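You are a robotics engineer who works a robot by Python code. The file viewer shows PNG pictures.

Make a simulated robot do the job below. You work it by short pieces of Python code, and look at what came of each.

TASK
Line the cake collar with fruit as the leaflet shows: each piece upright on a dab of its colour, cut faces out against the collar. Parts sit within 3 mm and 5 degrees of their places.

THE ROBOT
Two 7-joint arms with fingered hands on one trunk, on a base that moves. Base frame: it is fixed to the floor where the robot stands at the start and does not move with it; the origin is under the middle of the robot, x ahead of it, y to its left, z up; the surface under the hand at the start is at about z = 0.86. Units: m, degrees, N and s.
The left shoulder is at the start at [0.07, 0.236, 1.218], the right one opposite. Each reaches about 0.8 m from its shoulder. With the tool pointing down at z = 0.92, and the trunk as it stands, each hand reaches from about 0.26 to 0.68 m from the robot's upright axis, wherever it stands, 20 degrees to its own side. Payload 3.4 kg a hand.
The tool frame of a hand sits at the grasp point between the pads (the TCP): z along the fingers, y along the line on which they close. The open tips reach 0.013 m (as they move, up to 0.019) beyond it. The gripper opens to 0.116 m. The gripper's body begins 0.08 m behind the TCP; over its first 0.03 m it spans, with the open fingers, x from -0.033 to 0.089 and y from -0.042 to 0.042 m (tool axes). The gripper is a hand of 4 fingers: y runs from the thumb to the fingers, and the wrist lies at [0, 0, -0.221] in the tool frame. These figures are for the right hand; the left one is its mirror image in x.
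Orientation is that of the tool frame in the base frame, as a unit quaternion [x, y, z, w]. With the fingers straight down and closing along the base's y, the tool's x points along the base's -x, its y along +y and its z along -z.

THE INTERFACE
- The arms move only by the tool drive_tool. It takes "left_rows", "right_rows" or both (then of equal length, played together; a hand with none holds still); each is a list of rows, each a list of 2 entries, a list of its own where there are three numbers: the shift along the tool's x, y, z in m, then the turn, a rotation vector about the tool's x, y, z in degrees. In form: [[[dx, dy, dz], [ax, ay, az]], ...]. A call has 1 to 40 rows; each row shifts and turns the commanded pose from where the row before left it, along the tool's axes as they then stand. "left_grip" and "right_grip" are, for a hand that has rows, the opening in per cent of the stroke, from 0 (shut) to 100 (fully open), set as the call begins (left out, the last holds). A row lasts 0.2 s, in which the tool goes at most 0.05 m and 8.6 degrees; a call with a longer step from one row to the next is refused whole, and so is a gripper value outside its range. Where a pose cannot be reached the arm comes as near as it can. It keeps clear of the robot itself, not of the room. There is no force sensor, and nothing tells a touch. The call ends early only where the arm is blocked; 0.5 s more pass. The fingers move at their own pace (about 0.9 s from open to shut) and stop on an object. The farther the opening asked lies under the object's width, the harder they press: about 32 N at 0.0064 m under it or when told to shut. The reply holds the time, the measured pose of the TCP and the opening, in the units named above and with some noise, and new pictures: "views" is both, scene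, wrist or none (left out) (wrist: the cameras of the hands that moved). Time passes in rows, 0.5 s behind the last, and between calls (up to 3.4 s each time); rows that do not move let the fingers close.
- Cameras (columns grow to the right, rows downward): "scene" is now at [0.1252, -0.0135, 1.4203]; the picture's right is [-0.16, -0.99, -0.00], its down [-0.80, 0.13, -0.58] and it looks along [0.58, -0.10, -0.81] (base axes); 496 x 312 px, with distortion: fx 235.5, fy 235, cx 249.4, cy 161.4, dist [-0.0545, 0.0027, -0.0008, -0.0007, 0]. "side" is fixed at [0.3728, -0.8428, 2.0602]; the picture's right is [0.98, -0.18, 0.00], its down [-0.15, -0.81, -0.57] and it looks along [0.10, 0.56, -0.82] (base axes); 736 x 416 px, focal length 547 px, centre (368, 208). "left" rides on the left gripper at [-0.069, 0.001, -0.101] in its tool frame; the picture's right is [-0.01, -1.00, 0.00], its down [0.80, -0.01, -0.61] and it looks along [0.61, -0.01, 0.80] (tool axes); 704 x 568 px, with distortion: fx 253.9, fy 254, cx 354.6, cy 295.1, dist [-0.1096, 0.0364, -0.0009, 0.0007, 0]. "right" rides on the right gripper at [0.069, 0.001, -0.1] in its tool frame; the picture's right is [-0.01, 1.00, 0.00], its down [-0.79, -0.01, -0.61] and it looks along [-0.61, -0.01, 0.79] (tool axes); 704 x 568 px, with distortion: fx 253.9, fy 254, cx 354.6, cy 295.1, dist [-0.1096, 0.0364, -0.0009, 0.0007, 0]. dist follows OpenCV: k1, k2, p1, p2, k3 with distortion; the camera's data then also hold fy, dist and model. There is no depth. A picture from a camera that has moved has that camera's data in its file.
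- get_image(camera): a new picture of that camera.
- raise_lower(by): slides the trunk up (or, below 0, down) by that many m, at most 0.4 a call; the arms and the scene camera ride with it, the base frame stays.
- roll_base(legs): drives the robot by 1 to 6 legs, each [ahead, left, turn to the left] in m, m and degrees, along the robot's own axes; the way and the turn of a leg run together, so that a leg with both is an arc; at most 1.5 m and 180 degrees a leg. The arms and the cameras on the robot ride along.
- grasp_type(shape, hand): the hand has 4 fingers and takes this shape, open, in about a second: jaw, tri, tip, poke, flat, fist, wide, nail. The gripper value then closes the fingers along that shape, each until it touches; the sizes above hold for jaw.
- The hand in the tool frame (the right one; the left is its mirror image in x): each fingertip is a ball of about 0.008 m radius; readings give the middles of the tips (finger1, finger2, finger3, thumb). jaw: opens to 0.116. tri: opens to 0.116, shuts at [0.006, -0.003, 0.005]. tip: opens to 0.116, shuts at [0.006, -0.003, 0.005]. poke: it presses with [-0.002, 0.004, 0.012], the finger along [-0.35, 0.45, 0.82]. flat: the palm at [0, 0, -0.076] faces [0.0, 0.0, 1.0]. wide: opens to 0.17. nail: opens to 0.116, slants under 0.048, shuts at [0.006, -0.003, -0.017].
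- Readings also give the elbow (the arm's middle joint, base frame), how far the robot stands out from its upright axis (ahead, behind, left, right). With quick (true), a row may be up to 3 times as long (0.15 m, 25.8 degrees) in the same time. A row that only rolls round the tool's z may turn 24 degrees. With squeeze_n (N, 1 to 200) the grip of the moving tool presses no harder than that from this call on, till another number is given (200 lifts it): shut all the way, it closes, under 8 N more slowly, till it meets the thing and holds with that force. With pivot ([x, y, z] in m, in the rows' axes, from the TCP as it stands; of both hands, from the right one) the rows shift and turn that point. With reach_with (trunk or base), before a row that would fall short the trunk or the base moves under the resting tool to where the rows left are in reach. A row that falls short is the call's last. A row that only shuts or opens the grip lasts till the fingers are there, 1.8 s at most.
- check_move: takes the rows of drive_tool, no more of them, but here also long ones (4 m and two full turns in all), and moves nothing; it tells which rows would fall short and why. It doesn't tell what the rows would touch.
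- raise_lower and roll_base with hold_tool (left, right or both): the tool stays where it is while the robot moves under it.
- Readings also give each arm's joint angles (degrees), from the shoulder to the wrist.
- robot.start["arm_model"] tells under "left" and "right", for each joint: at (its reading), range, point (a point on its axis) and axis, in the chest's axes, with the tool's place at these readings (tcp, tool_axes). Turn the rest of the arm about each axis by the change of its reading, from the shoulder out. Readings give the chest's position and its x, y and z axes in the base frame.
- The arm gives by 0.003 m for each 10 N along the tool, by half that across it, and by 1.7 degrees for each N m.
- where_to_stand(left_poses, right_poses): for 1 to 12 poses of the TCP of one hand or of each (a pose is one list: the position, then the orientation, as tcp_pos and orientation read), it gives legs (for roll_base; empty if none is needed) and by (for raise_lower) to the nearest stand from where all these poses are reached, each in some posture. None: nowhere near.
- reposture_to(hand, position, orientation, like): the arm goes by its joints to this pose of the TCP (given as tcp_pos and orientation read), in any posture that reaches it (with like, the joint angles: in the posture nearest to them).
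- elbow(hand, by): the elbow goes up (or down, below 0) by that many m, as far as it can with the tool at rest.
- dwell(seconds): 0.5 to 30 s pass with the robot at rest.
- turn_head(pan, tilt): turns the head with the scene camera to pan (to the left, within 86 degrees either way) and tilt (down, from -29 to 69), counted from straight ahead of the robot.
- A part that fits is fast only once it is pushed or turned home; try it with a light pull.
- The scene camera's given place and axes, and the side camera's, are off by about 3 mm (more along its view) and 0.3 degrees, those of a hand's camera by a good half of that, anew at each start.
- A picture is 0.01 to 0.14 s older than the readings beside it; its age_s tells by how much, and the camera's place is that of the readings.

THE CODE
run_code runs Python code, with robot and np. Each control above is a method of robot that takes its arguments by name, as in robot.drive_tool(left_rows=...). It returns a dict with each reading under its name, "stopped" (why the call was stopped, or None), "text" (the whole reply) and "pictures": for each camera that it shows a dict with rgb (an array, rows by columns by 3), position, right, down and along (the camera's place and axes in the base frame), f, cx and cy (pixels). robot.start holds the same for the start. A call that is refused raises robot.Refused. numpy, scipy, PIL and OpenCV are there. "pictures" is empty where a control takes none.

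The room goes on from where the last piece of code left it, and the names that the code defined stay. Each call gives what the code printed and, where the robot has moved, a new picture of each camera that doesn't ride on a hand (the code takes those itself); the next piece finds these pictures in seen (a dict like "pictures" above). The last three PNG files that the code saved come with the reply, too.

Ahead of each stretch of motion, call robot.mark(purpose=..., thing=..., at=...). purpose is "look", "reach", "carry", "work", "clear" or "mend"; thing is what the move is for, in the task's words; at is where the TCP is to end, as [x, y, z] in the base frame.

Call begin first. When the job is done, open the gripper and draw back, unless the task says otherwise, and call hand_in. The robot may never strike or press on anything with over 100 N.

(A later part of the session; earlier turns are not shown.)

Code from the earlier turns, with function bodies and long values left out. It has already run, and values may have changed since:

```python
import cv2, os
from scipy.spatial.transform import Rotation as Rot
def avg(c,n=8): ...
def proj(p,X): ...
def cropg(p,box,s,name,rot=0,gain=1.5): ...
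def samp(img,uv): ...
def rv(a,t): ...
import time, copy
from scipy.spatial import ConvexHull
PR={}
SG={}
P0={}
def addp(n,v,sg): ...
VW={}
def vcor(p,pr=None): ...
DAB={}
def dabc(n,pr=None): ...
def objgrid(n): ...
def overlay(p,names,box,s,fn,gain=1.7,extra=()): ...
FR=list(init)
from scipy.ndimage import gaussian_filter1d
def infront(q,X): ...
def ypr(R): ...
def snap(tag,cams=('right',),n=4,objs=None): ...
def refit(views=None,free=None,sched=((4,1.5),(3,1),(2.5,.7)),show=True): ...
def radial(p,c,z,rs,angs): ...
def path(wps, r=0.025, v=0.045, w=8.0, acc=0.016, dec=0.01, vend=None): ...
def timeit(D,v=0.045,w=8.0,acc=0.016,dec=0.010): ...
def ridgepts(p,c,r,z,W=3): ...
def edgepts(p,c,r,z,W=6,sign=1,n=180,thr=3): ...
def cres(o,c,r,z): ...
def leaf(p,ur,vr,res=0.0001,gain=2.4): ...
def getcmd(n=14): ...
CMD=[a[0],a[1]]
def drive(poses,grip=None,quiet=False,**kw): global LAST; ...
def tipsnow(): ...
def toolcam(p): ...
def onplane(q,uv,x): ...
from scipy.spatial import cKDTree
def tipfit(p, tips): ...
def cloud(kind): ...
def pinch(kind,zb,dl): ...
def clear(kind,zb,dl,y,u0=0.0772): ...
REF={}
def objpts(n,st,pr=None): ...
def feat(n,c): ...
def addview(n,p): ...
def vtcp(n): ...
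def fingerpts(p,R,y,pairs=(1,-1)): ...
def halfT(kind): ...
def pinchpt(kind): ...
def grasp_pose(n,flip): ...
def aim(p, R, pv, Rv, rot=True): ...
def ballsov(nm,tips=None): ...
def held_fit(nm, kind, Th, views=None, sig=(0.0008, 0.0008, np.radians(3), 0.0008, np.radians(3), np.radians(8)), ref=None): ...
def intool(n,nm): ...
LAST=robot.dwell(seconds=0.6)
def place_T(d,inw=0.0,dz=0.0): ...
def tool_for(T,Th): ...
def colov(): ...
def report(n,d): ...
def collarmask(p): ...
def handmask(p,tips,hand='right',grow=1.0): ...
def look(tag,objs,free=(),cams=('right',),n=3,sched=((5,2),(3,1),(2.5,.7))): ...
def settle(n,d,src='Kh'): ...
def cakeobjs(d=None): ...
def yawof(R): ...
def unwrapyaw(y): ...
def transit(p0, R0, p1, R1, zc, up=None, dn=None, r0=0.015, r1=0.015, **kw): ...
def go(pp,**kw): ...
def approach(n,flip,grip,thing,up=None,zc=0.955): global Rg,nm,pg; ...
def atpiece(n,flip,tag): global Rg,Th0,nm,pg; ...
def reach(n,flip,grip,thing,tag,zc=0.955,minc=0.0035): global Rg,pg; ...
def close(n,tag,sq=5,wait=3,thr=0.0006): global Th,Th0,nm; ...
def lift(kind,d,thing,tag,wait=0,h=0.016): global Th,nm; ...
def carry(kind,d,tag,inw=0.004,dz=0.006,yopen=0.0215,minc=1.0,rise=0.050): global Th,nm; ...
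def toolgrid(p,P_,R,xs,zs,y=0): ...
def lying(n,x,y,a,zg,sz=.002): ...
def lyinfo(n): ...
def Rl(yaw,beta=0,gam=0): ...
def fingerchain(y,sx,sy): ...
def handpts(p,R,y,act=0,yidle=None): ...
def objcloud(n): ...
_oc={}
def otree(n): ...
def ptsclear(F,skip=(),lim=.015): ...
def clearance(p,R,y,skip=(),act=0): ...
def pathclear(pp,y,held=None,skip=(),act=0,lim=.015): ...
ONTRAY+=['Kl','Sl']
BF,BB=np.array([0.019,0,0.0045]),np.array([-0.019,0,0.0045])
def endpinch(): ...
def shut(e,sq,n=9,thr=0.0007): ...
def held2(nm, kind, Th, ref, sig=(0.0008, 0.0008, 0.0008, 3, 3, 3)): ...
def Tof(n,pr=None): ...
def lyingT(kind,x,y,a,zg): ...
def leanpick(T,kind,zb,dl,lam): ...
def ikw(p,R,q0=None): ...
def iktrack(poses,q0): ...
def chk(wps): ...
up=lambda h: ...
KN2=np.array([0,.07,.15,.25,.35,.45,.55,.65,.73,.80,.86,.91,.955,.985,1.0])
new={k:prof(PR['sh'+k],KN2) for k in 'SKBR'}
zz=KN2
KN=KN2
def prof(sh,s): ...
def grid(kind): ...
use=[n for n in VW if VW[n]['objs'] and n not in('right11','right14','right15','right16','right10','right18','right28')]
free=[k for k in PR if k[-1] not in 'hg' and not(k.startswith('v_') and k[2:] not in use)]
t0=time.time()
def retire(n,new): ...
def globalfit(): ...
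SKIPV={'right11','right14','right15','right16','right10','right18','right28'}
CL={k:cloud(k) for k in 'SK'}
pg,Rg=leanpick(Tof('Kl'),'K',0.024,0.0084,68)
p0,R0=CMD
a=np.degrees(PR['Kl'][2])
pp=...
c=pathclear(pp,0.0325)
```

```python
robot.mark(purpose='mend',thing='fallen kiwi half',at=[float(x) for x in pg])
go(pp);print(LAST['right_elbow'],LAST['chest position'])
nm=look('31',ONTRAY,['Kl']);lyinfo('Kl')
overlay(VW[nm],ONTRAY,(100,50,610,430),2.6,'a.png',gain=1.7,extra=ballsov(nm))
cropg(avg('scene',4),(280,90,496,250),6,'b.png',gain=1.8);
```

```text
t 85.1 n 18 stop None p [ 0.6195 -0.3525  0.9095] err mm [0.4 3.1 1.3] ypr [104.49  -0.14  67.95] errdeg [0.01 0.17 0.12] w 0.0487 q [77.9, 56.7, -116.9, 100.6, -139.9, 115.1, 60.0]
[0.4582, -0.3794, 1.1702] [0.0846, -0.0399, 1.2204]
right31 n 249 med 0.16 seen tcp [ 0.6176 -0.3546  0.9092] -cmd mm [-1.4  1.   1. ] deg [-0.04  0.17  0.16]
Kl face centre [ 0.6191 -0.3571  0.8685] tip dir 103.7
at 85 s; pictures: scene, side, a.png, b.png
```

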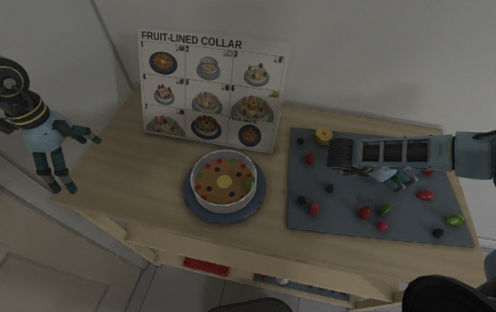

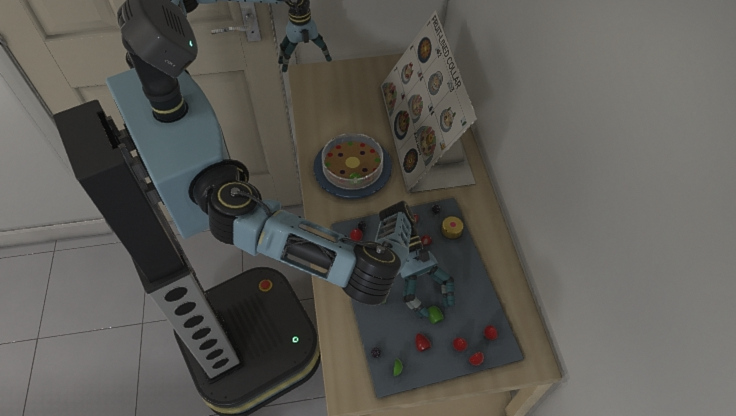

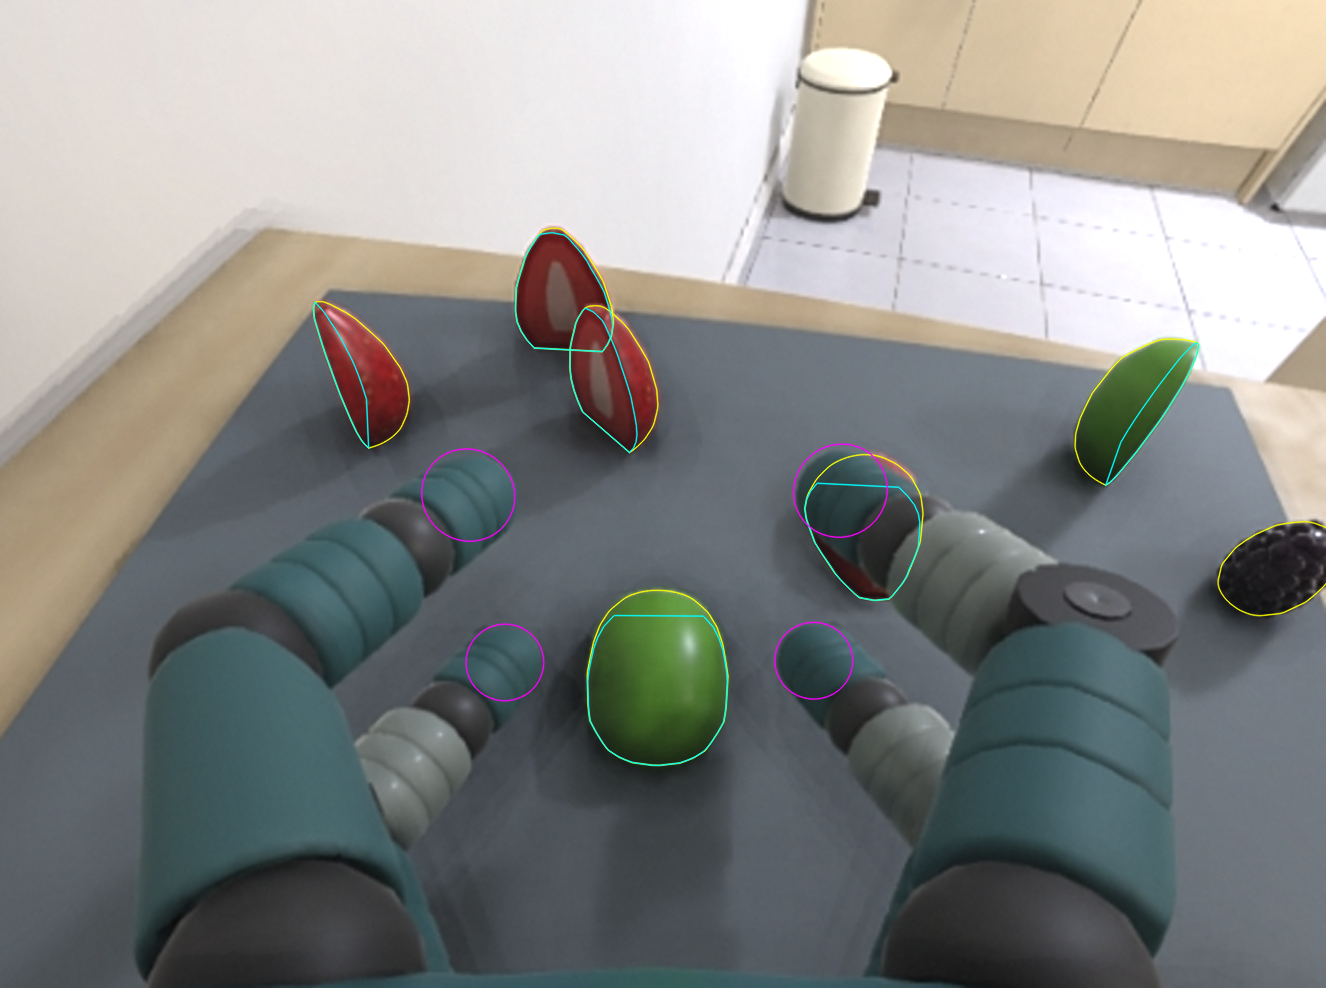

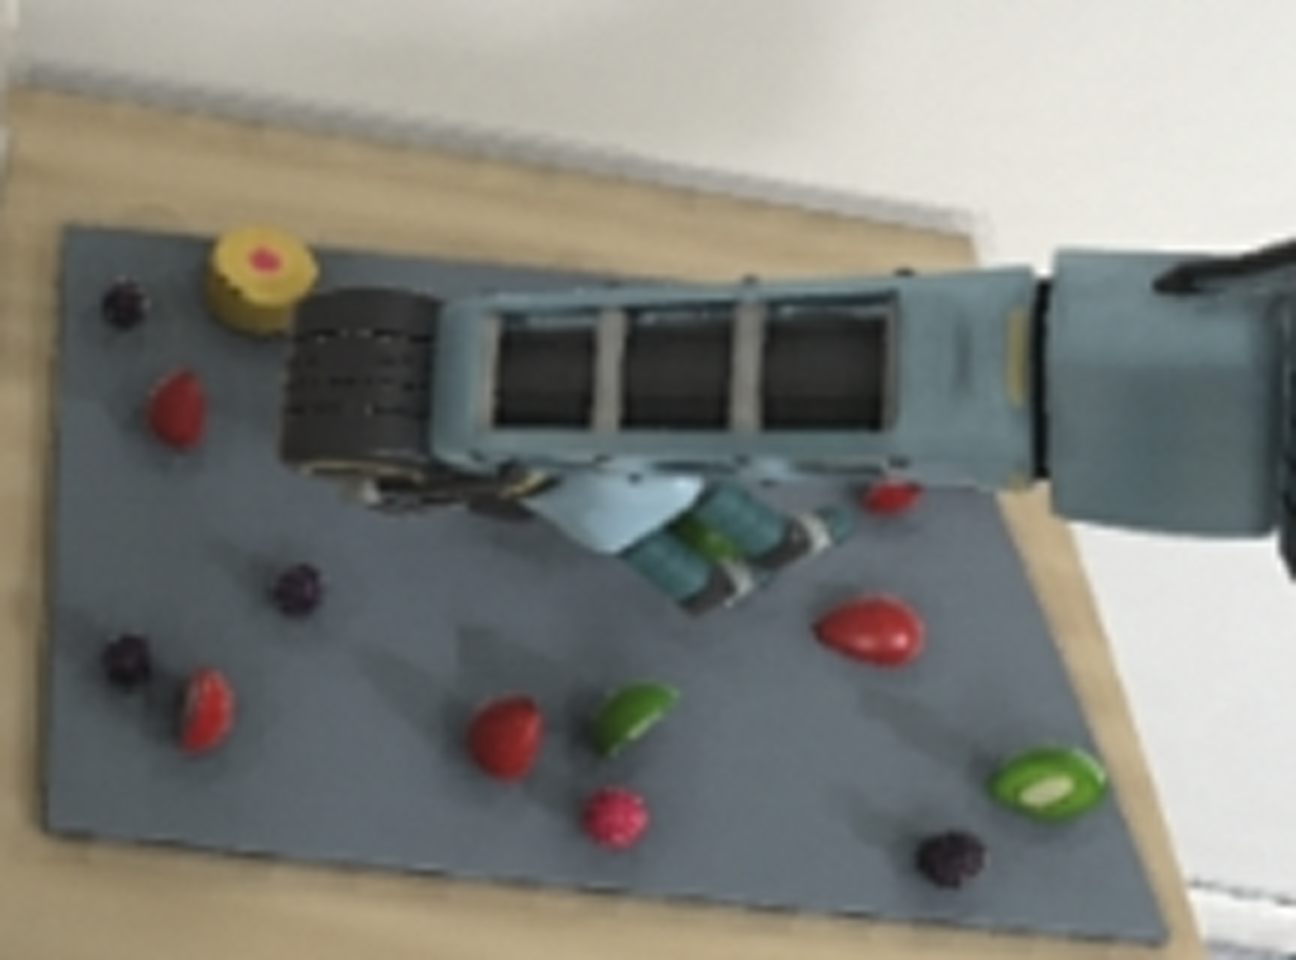

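```python
ms,s_=globalfit();print(PR['cam_right']*1e3,s_['cam_right']*1e3,PR['ztray'],PR['cake']);lyinfo('Kl')
pg,Rg=leanpick(Tof('Kl'),'K',0.024,0.0085,68);pv,Rv=vtcp('right31');print(np.round((pv-CMD[0])*1e3,1))
pc=pg-0.6*(pv-CMD[0])
go(path([tuple(CMD),(pc,Rg)],acc=.006,dec=.004),grip=36)
nm=look('32',ONTRAY,['Kl']);pg,Rg=leanpick(Tof('Kl'),'K',0.024,0.0085,68);pv,Rv=vtcp(nm);e=pg-pv
print('ball in piece',np.round((Tof('Kl')[1].T@(pv+Rv@BB-Tof('Kl')[0])-[halfT('K'),0,0])*1e3,1),'e',np.round(e*1e3,1),LAST['right_fingertips'],tipfit(VW[nm],VW[nm]['tips'])[1:3])
overlay(VW[nm],ONTRAY,(230,200,480,400),4,'a.png',gain=1.7,extra=ballsov(nm));
```

```text
[ 1.1539  0.4994 -0.0904  0.9622 -0.2745 -0.5362] [0.2066 0.2132 0.2431 0.5558 0.5605 0.6107] [0.8684] [ 0.5047  0.1169  0.8865 -0.0669]
Kl face centre [ 0.6192 -0.3569  0.8686] tip dir 104.0
[-1.3  1.   0.8]
t 86.3 n 4 stop None p [ 0.6207 -0.3552  0.8957] err mm [ 0.9  1.2 -0.2] ypr [103.85  -0.22  68.14] errdeg [-0.2   0.21 -0.11] w 0.04 q [76.1, 55.2, -116.9, 97.9, -139.7, 113.9, 60.8]
right32 n 259 med 0.19 seen tcp [ 0.6184 -0.3555  0.8961] -cmd mm [-1.4  0.9  0.2] deg [-0.2   0.24 -0.01]
ball in piece [-8.3  1.4 24.7] e [ 1.2 -0.6  0.2] [[0.0192, 0.028, 0.005], [-0.019, 0.0286, 0.0052], [-0.0188, -0.028, 0.0049], [0.0194, -0.0288, 0.005]] [[-0.019   0.0286  0.0054]
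 [-0.019  -0.0286  0.0051]]
at 86 s; pictures: scene, side, a.png
```

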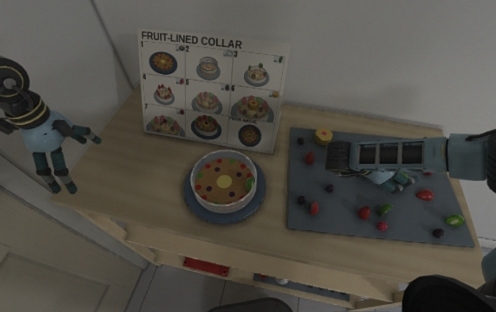

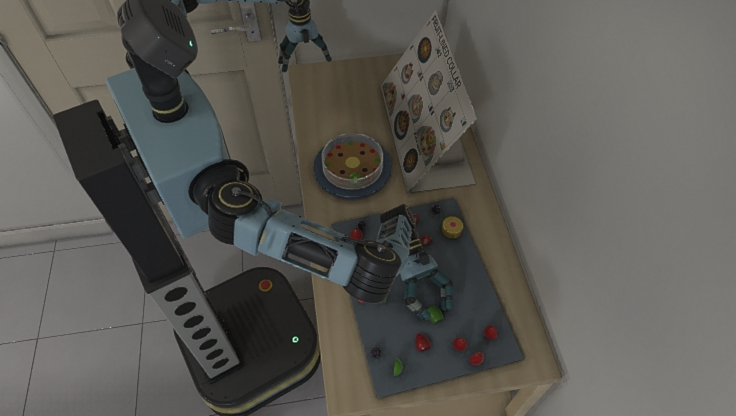

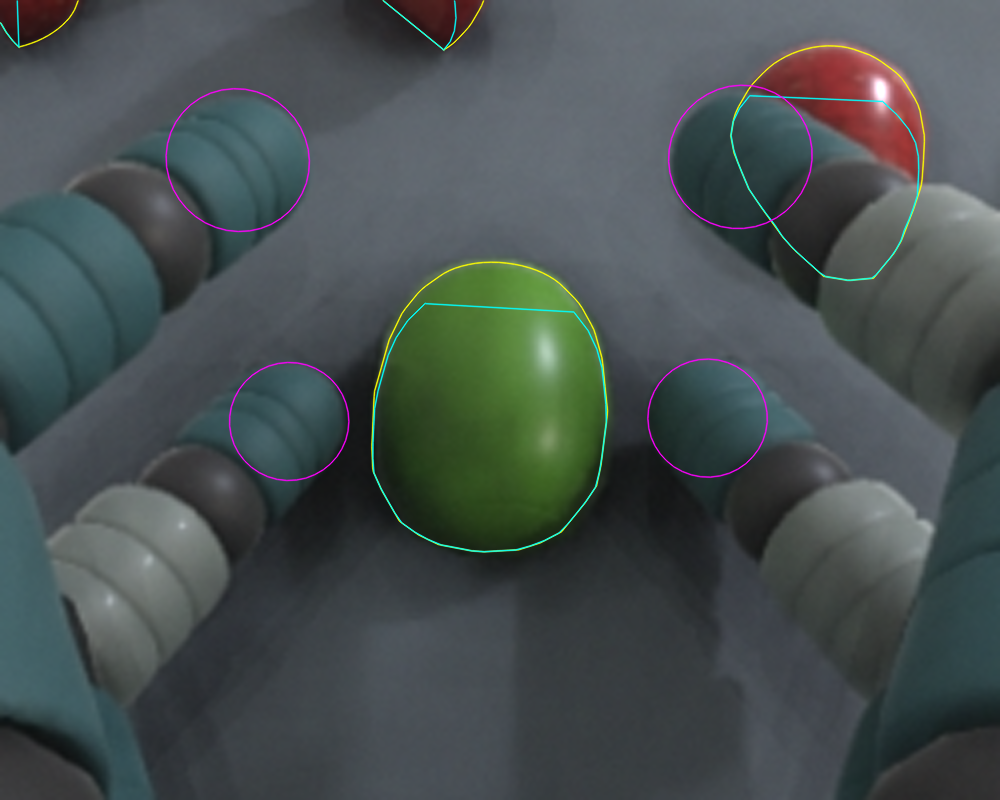

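```python
lyinfo('Kl')
vs=['right30','right31','right32'];ms,s_=refit(vs,['Kl']+['v_'+v for v in vs]);lyinfo('Kl');print(s_['Kl'])
overlay(VW['right32'],['Kl'],(300,250,410,350),8,'b.png',gain=1.7)
cropg(VW['right32'],(300,250,410,350),8,'c.png',gain=2.2);
```

```text
Kl face centre [ 0.6197 -0.3571  0.8685] tip dir 99.7
right30 198 0.26 | right31 248 0.12 | right32 256 0.17 | 
Kl face centre [ 0.6193 -0.3569  0.8687] tip dir 103.5
[0.0001 0.0001 0.0086 0.0001 0.001  0.001 ]
at 86 s; pictures: b.png, c.png
```

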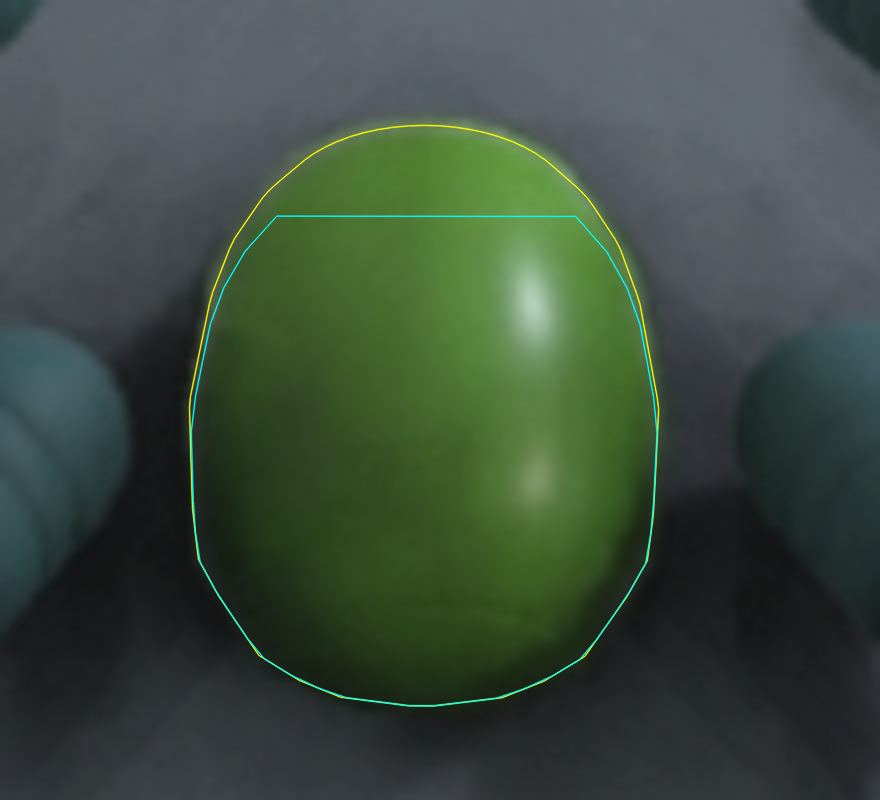

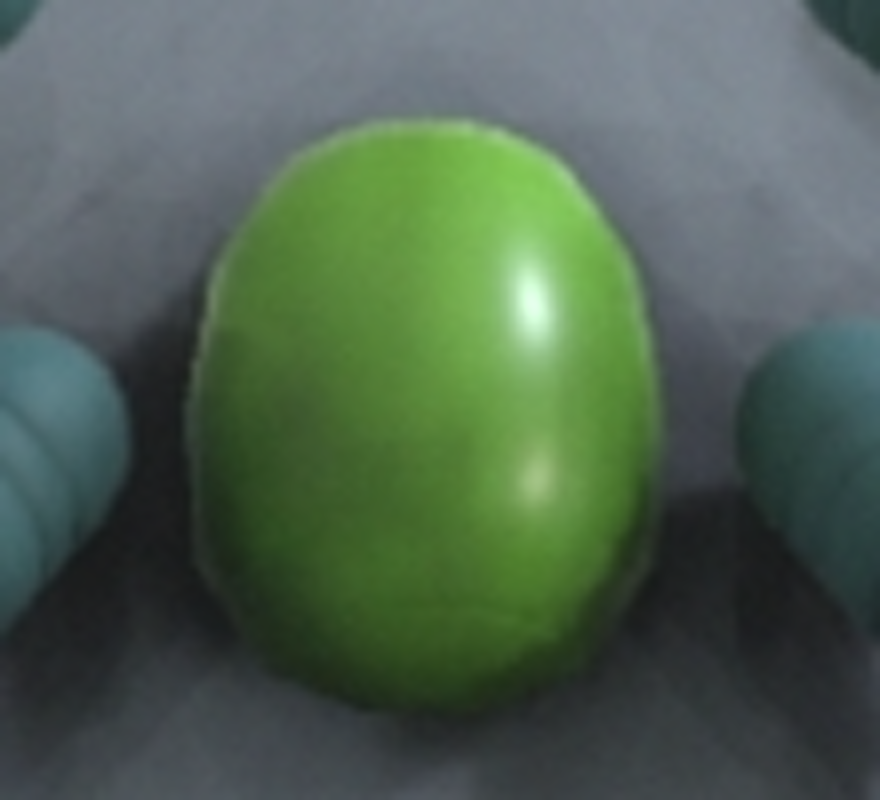

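```python
pg,Rg=leanpick(Tof('Kl'),'K',0.024,0.0083,68);pv,Rv=vtcp('right32');e=pg-pv;print(e*1e3)
def shut(e,sq,n=10):
    p1=CMD[0]+e+1e-5
    drive([(p1,CMD[1])]*n,grip=0,squeeze_n=sq);print(LAST['right_fingertips'])
def inpiece(Th,B,kind): return np.round((Th[1].T@(B-Th[0])-[halfT(kind),0,0])*1e3,1)
shut(e,3)
ONTRAY.remove('Kl');Tw=Tof('Kl')
nm=look('33',ONTRAY);pv,Rv=vtcp(nm);Th0=(Rv.T@(Tw[0]-pv),Rv.T@Tw[1]);print('ball in piece',inpiece(Th0,BB,'K'))
Th=held2(nm,'K',Th0,[0,0,.024],sig=(.0002,.001,.001,3,.3,.3));print(inpiece(Th,BB,'K'))
overlay(VW[nm],ONTRAY+['Kg'],(260,220,450,380),5,'a.png',gain=1.9)
drive(path([tuple(CMD),(CMD[0]+up(.014),CMD[1])],acc=.006,dec=.012));print(LAST['right_fingertips'])
nm=look('34',ONTRAY);Th2=held2(nm,'K',Th,[0,0,.024],sig=(.0006,.0006,.0006,1.5,2,1.5))
overlay(VW[nm],ONTRAY+['Kg'],(260,220,450,380),5,'b.png',gain=1.9);
```

```text
[ 0.6905 -0.4144  0.1937]
t 89.9 n 10 stop None p [ 0.6198 -0.3555  0.8957] err mm [-0.7  1.3 -0.4] ypr [103.85  -0.22  68.14] errdeg [-0.2   0.21 -0.11] w 0.0039 q [76.1, 55.1, -116.9, 97.6, -139.8, 113.7, 60.7]
[[0.0193, 0.0079, 0.0054], [-0.0194, 0.0194, 0.005], [-0.0197, -0.0204, 0.0049], [0.0195, -0.0044, 0.005]]
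right33 n 227 med 0.16 seen tcp [ 0.6193 -0.3561  0.8956] -cmd mm [-1.2  0.7 -0.5] deg [-0.19  0.2   0.07]
ball in piece [-7.6 -0.1 23.7]
held n 23 med 1.15 moved mm [-0.  -2.1 -3.7] deg [ 4.6 -0.   0. ] sd [0.2 0.3 0.2] [1.7 0.3 0.3]
[-7.6  2.3 27.2]
t 91.1 n 3 stop None p [ 0.6213 -0.3568  0.9089] err mm [ 0.8  0.  -1.2] ypr [103.86  -0.21  68.01] errdeg [-0.06  0.23 -0.1 ] w 0.0039 q [77.8, 56.6, -116.6, 99.7, -139.8, 115.0, 59.5]
[[0.0193, 0.0079, 0.0054], [-0.0194, 0.0194, 0.005], [-0.0197, -0.0204, 0.0049], [0.0195, -0.0044, 0.005]]
right34 n 209 med 0.16 seen tcp [ 0.6202 -0.3563  0.9093] -cmd mm [-0.2  0.5 -0.8] deg [-0.1   0.25  0.06]
held n 21 med 0.82 moved mm [ 0.1 -0.7 -0.4] deg [ 1.1 -0.8  0.3] sd [0.5 0.3 0.3] [1.2 1.8 1.4]
at 91 s; pictures: scene, side, a.png, b.png
```

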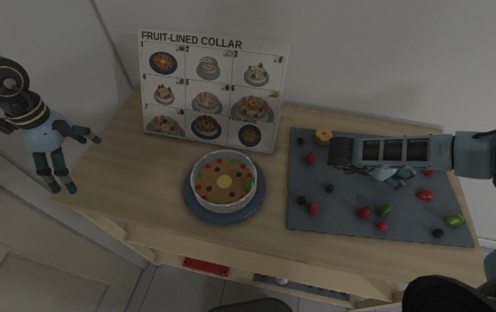

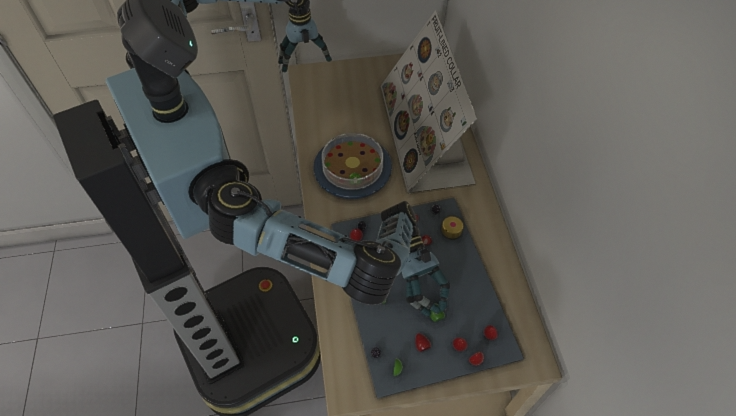

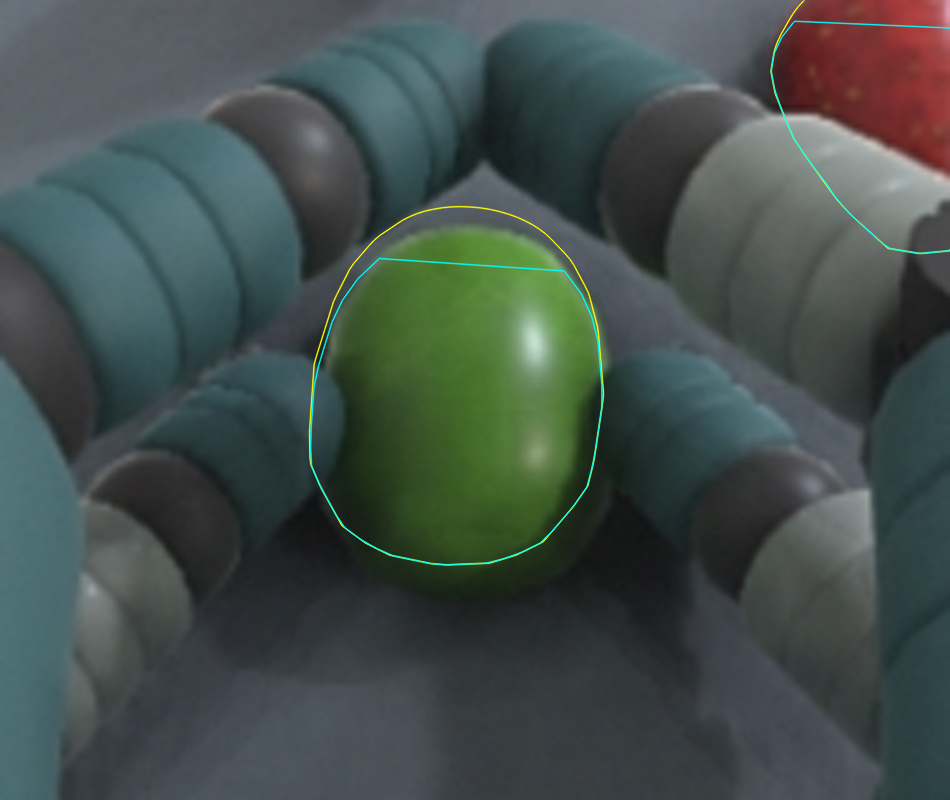

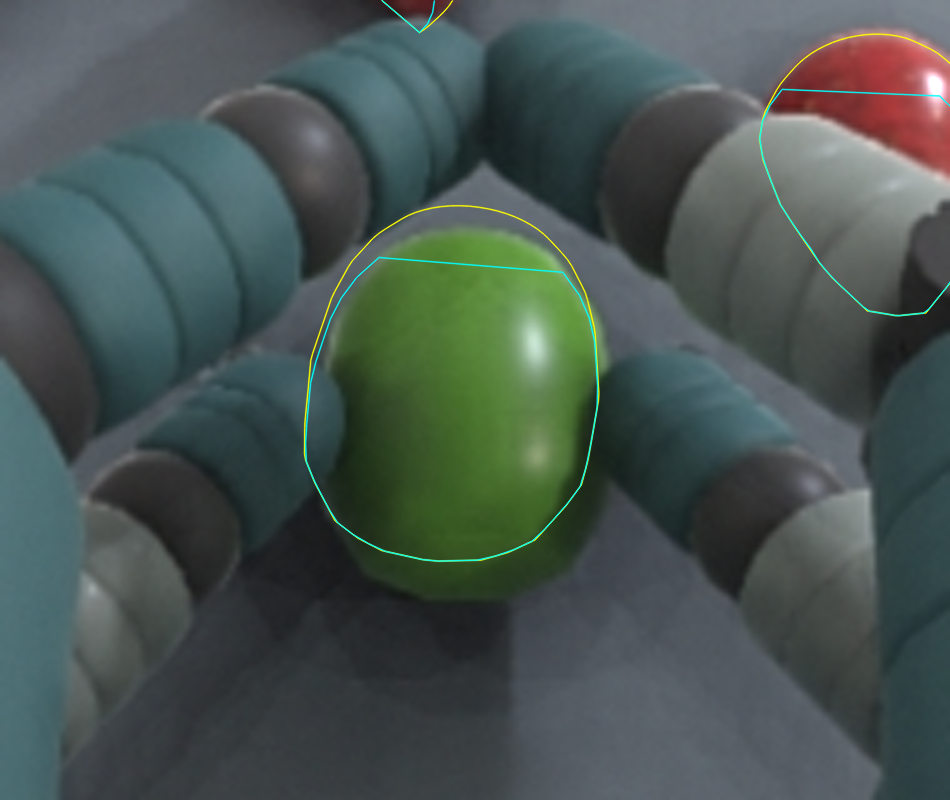

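```python
import inspect
def featn(n,c):
    R,G,B=c[...,0],c[...,1],c[...,2];s=R+G+B+25;k=n[0]
    if k=='K': return (G-0.62*R-0.38*B)/s*4.5
    if k in 'SR': return (R-1.4*G)/s*2.5
    return feat(n,c)
def measure(p,names,W=4,occ=None,nmax=48):
    q=vcor(p);img=p['f32'];H,Wd=img.shape[:2];out=[];hulls={}
    for n in set(names)|set(occ or []):
        if n=='collar': continue
        st=objgrid(n);X=objpts(n,st)
        if not infront(q,X): continue
        uv=proj(q,X)
        if uv[:,0].max()<0 or uv[:,0].min()>Wd or uv[:,1].max()<0 or uv[:,1].min()>H: continue
        h=ConvexHull(uv).vertices;hulls[n]=(st[h],uv[h],np.linalg.norm(X.mean(0)-q['position']))
    mk=p['mask'].astype(np.float32) if 'mask' in p else None
    for n in names:
        if n not in hulls: continue
        st,uv,dist=hulls[n];e=np.roll(uv,-1,0)-uv;ln=np.linalg.norm(e,axis=1);cs=np.r_[0,np.cumsum(ln)]
        m=int(np.clip(cs[-1]/2,8,nmax));ss=(np.arange(m)+.5)*cs[-1]/m;i=np.searchsorted(cs,ss)-1;w=(ss-cs[i])/ln[i]
        sa=st[i];sb=np.roll(st,-1,0)[i];u=uv[i]+e[i]*w[:,None];nn=np.c_[e[i,1],-e[i,0]]/ln[i,None]
        ts=np.arange(-W-3,W+3.01,0.25);pp=u[:,None]+nn[:,None]*ts[None,:,None]
        ok=(pp[...,0].min(1)>1)&(pp[...,0].max(1)<Wd-2)&(pp[...,1].min(1)>1)&(pp[...,1].max(1)<H-2)
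        if not ok.any(): continue
        if mk is not None: ok&=samp(mk,pp[:,np.abs(ts)<=2.5]).max(1)<0.1
        for o,(so,uo,do) in hulls.items():
            if o==n or o[0]=='d': continue
            if n[0]=='d' or do<dist or o[0]==n[0]:
                if np.abs(uo.mean(0)-u.mean(0)).max()>np.ptp(uo,axis=0).max()+np.ptp(u,axis=0).max(): continue
                c=uo.astype(np.float32);ok&=np.array([cv2.pointPolygonTest(c,(float(a),float(b)),True)<-2.5 for a,b in u])
        col=np.stack([samp(img[...,k],pp) for k in range(3)],-1)
        gn=-gaussian_filter1d(featn(n,col),3,axis=1,order=1)*4;g=-gaussian_filter1d(feat(n,col),3,axis=1,order=1)*4
        gw=gn*np.exp(-0.5*(ts/(W*1.2))**2);gw[:,:12]=0;gw[:,-12:]=0
        j=np.clip(gw.argmax(1),11,len(ts)-12);I=np.arange(len(j));ok&=(gn[I,j]>0.06)&(j>12)&(j<len(ts)-13)
        k=j[:,None]+np.arange(-4,5);j2=k[I,g[I[:,None],k].argmax(1)];lin=(np.abs(j2-j)<4)&(g[I,j2]>0.04)
        j=np.where(lin,j2,j);g=np.where(lin[:,None],g,gn)
        k=j[:,None]+np.arange(-6,7);gk=np.clip(g[I[:,None],k]-0.4*g[I,j][:,None],0,None)+1e-9;off=(gk*ts[k]).sum(1)/gk.sum(1)
        co=col[I,np.clip(j+9,0,len(ts)-1)];ok&=~((co[:,1]>1.5*co[:,0])&(co[:,2]>1.5*co[:,0]))
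        if ok.sum()>=4: out.append(dict(view=p['name'],obj=n,sa=sa[ok],sb=sb[ok],w=w[ok],n=nn[ok],uv=(u+nn*off[:,None])[ok]))
    return out
Th=held2('right33','K',Th0,[0,0,.024],sig=(.0002,.001,.001,2,.3,.3));print(inpiece(Th,BB,'K'))
overlay(VW['right33'],ONTRAY+['Kg'],(260,220,450,380),5,'a.png',gain=1.9)
Th=held2('right34','K',Th,[0,0,.024],sig=(.0006,.0006,.0006,1,1.5,1));print(inpiece(Th,BB,'K'))
overlay(VW['right34'],ONTRAY+['Kg'],(260,220,450,380),5,'b.png',gain=1.9)
p,R=tool_for(place_T('dK3',0.0012),Th);print(p,ypr(R),clearance(p,R,0.0238))
```

```text
held n 51 med 0.27 moved mm [-0.1 -0.6 -0.1] deg [ 0.7  0.1 -0. ] sd [0.2 0.1 0.1] [0.8 0.3 0.3]
[-7.5  0.5 23.8]
held n 59 med 0.21 moved mm [0.1 0.  0.6] deg [0.  1.5 0.1] sd [0.4 0.1 0.2] [0.6 0.9 0.9]
[-7.6  0.5 23.2]
[0.5076 0.1661 0.9061] [ 86.29   1.22 -23.47] {'collar': -0.7, 'sponge': -0.6, 'plate': 10.9}
at 91 s; pictures: a.png, b.png
```

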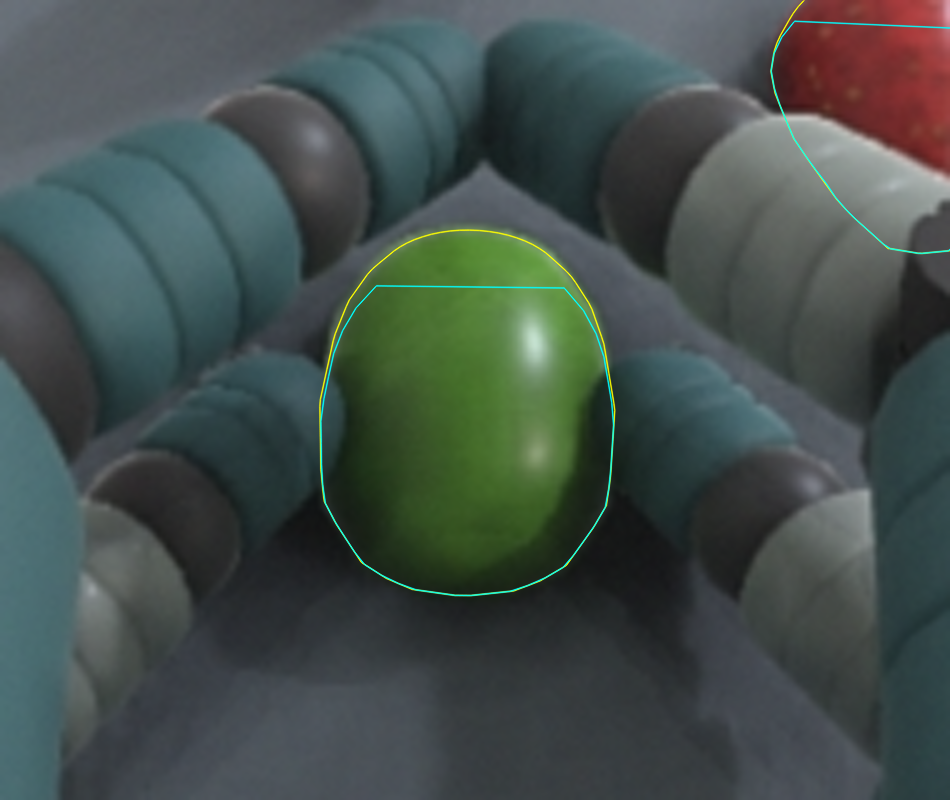

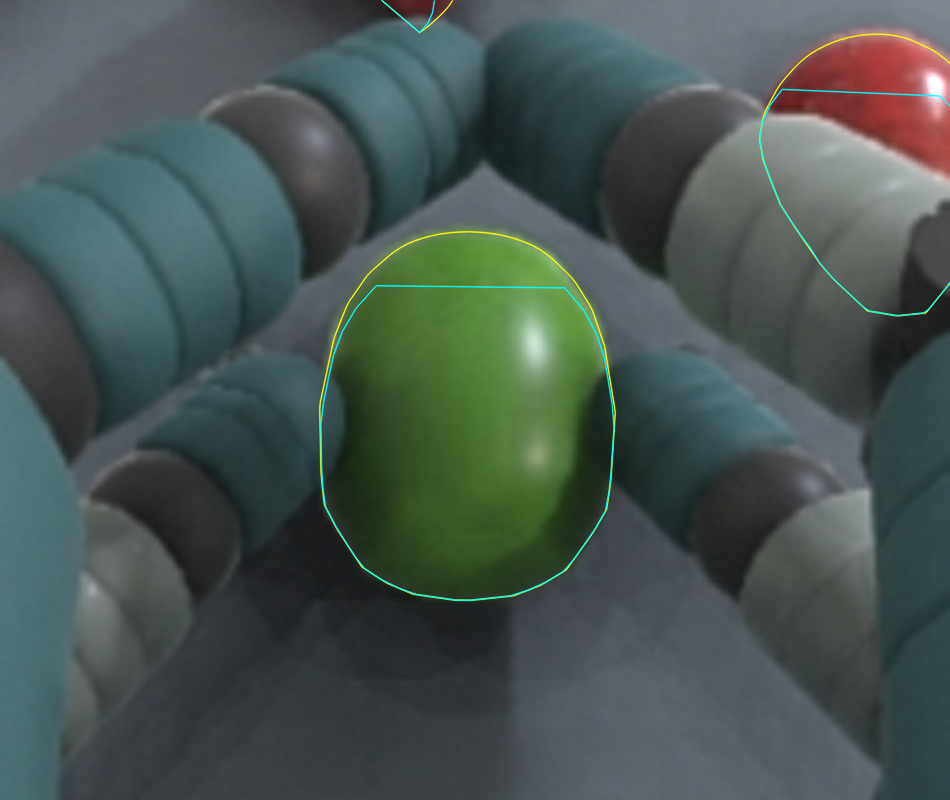

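```python
def place_T(d,inw=0.0,dz=0.0,fwd=0.0,side=0.0):
    a=np.radians(DAB[d][1])+PR['cake'][3];Rp=rv([0,0,1],a);Rf=rv([0,1,0],np.radians(fwd));e=np.array([halfT(d[1]) if d[1] in 'SK' else 0,0,0])
    return dabc(d)+Rp@(np.array([-inw,side,dz-0.0002])+e-Rf@e),Rp@Rf
def report(n,d):
    t,R=Tof(n);T=place_T(d);e=T[1].T@(t-T[0]);a=Rot.from_matrix(T[1].T@R).as_rotvec(degrees=True)
    print(n,'at',d,'radial/tangent/up mm',np.round(e*1e3,1),'deg',np.round(a,1));return e,a
ph,Rh=tool_for(place_T('dK3',0.005,0.007,1.5),Th)
p0,R0=CMD
pp=path([(p0,R0),(p0+up(.05),Rl(104,62)),([0.56,-0.07,0.968],Rl(92,10)),([ph[0],ph[1],0.962],Rh),(ph,Rh)],r=[0,.025,.03,.014,0],acc=.012,dec=.006)
c=pathclear(pp,0.0205,held=('K',Th));print(len(pp),c,iktrack(pp,LAST['right_joint angles']));assert min(c.values())>3.5
robot.mark(purpose='carry',thing='kiwi half',at=[float(x) for x in ph])
go(pp);print(LAST['right_fingertips'])
nm=look('35',cakeobjs('dK3'));Th2=held2(nm,'K',Th,[0,0,.024],sig=(.0005,.0005,.0005,1,1.5,1))
if Th2 is not None: Th=Th2;print(inpiece(Th,BB,'K'));report('Kg','dK3')
overlay(VW[nm],cakeobjs()+['Kg'],(200,150,510,420),4,'a.png',gain=1.8,extra=colov())
snap('35',('left',),4,list(DAB));refit(['left35'],['v_left35'])
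overlay(VW['left35'],cakeobjs()+['Kg'],(275,330,465,450),7,'b.png',gain=2);
```

```text
20 {'collar': 3.4, '*collar': 5.1, '*sponge': 6.8, 'sponge': 7.6} (array([  78.,   24.,  -94.,   97., -107.,   62.,  101.]), np.float64(0.0002), array([ 0.499, -0.221,  1.162]))
Traceback (most recent call last):
  File "code66", line 11, in <module>
    c=pathclear(pp,0.0205,held=('K',Th));print(len(pp),c,iktrack(pp,LAST['right_joint angles']));assert min(c.values())>3.5
                                                                                                        ^^^^^^^^^^^^^^^^^^^
AssertionError
at 91 s; pictures: none, as the robot has not moved
```

```python
robot.mark(purpose='carry',thing='kiwi half',at=[float(x) for x in ph])
go(pp);print(LAST['right_fingertips'])
nm=look('35',cakeobjs('dK3'));Th2=held2(nm,'K',Th,[0,0,.024],sig=(.0005,.0005,.0005,1,1.5,1))
if Th2 is not None: Th=Th2;print(inpiece(Th,BB,'K'));report('Kg','dK3')
overlay(VW[nm],cakeobjs()+['Kg'],(200,150,510,420),4,'a.png',gain=1.8,extra=colov())
snap('35',('left',),4,list(DAB));refit(['left35'],['v_left35'])
overlay(VW['left35'],cakeobjs()+['Kg'],(275,330,465,450),7,'b.png',gain=2);
```

```text
t 96.3 n 20 stop None p [0.5082 0.1629 0.9131] err mm [ 0.8  0.1 -0.7] ypr [ 86.19   0.9  -21.89] errdeg [-0.06  0.32 -0.14] w 0.0034 q [77.1, 23.3, -92.7, 97.5, -108.0, 62.4, 100.9]
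[[0.0193, 0.0079, 0.0054], [-0.0194, 0.0194, 0.005], [-0.0197, -0.0204, 0.0049], [0.0195, -0.0044, 0.005]]
right35 n 466 med 0.22 seen tcp [0.5068 0.1631 0.9126] -cmd mm [-0.7  0.3 -1.1] deg [-0.08  0.14 -0.04]
held n 50 med 0.25 moved mm [ 0.7 -0.1 -0.5] deg [-0.4 -2.2 -0. ] sd [0.4 0.1 0.1] [0.6 0.9 0.9]
[-8.3  0.6 23.7]
Kg at dK3 radial/tangent/up mm [-3.2  0.4  5.5] deg [-0.3 -0.6 -0.1]
left35 100 0.18 |
at 96 s; pictures: scene, side, a.png, b.png
```

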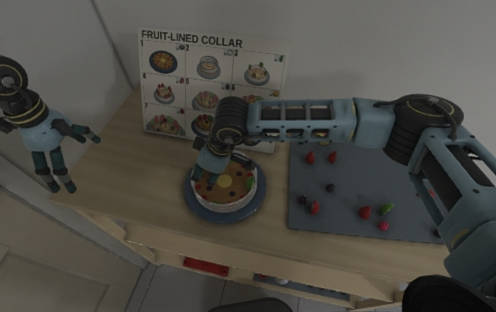

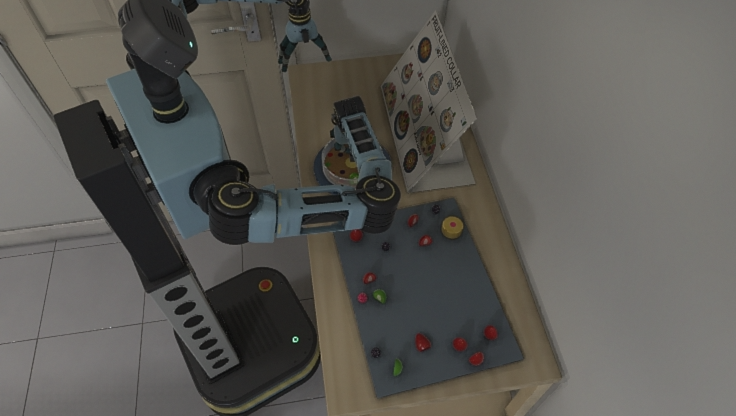

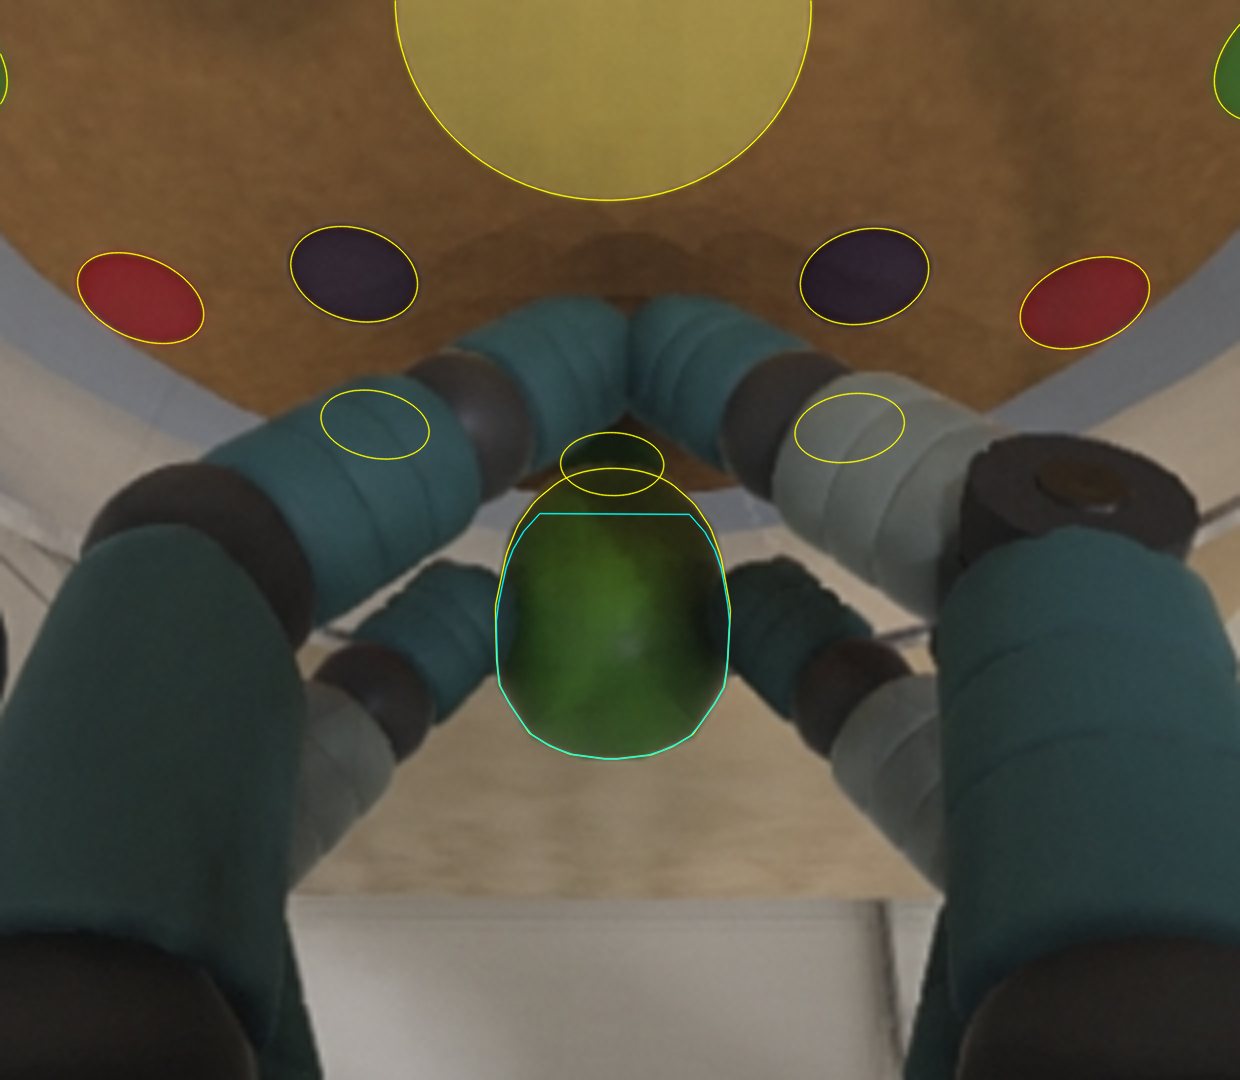

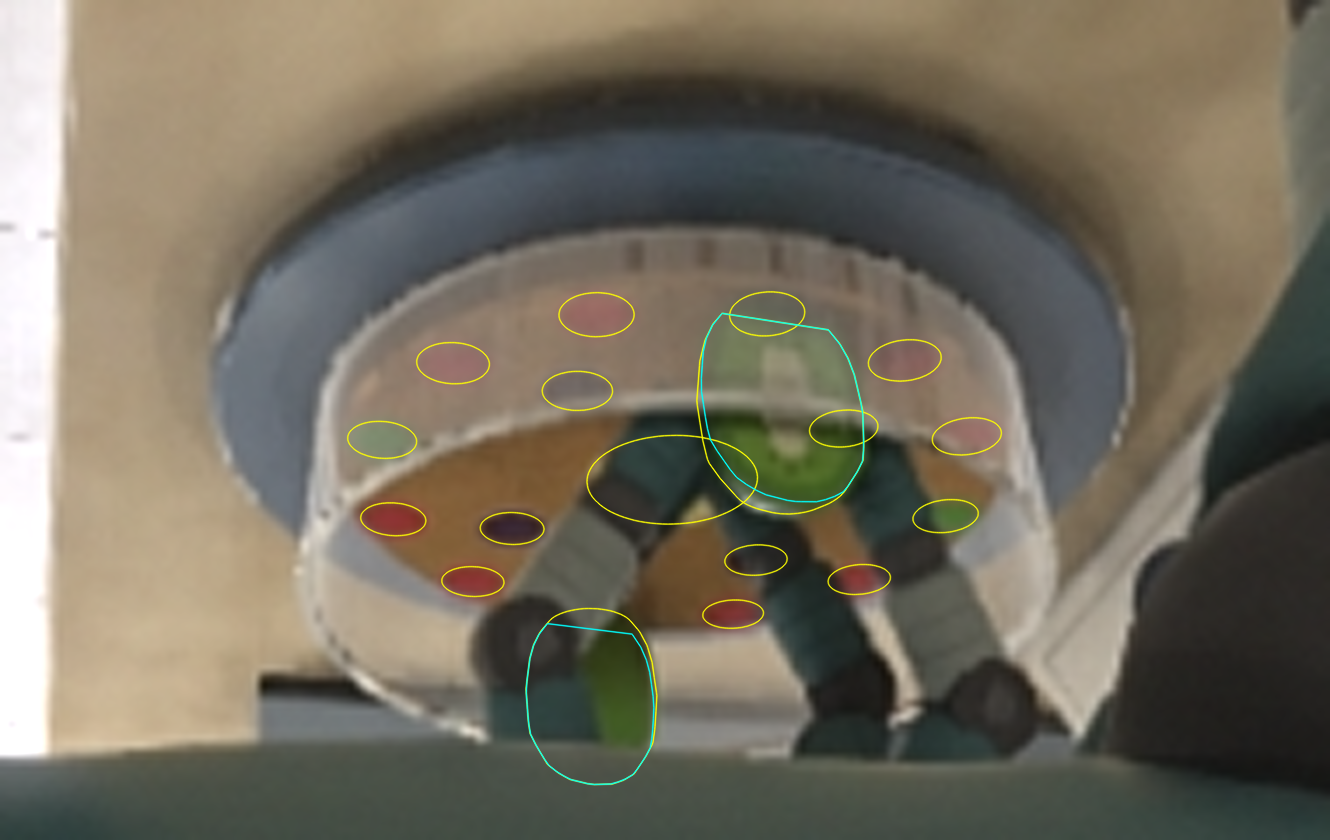

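```python
def Rd_(d): return place_T(d)[1]
def shift_on(d,dr,dt,dz,n=None):
    p1=CMD[0]+Rd_(d)@np.array([dr,dt,dz])/1e3
    return path([tuple(CMD),(p1+up(.002),CMD[1]),(p1,CMD[1])],r=.0015,acc=.004,dec=.003)
drive(shift_on('dK3',2.5,-0.4,-4.6))
nm=look('36',cakeobjs('dK3'));Th2=held2(nm,'K',Th,[0,0,.024],sig=(.0003,.0005,.0005,1,1,1));e,a=report('Kg','dK3')
overlay(VW[nm],cakeobjs()+['Kg'],(230,200,480,400),4,'a.png',gain=2.2,extra=colov());
```

```text
t 97.3 n 3 stop None p [0.5075 0.1651 0.9079] err mm [-0.5 -0.2 -1.3] ypr [ 86.19   0.9  -21.89] errdeg [-0.06  0.32 -0.14] w 0.0034 q [76.7, 22.8, -92.9, 96.7, -108.3, 62.0, 100.6]
right36 n 445 med 0.23 seen tcp [0.5073 0.1646 0.9082] -cmd mm [-0.7 -0.7 -1. ] deg [-0.07  0.15 -0.02]
held n 52 med 0.3 moved mm [ 0.   0.1 -0.1] deg [-0.   0.7  0.1] sd [0.3 0.1 0.1] [0.6 0.7 0.9]
Kg at dK3 radial/tangent/up mm [-2.  0.  1.] deg [-0.3  0.1  0.1]
at 97 s; pictures: scene, side, a.png
```

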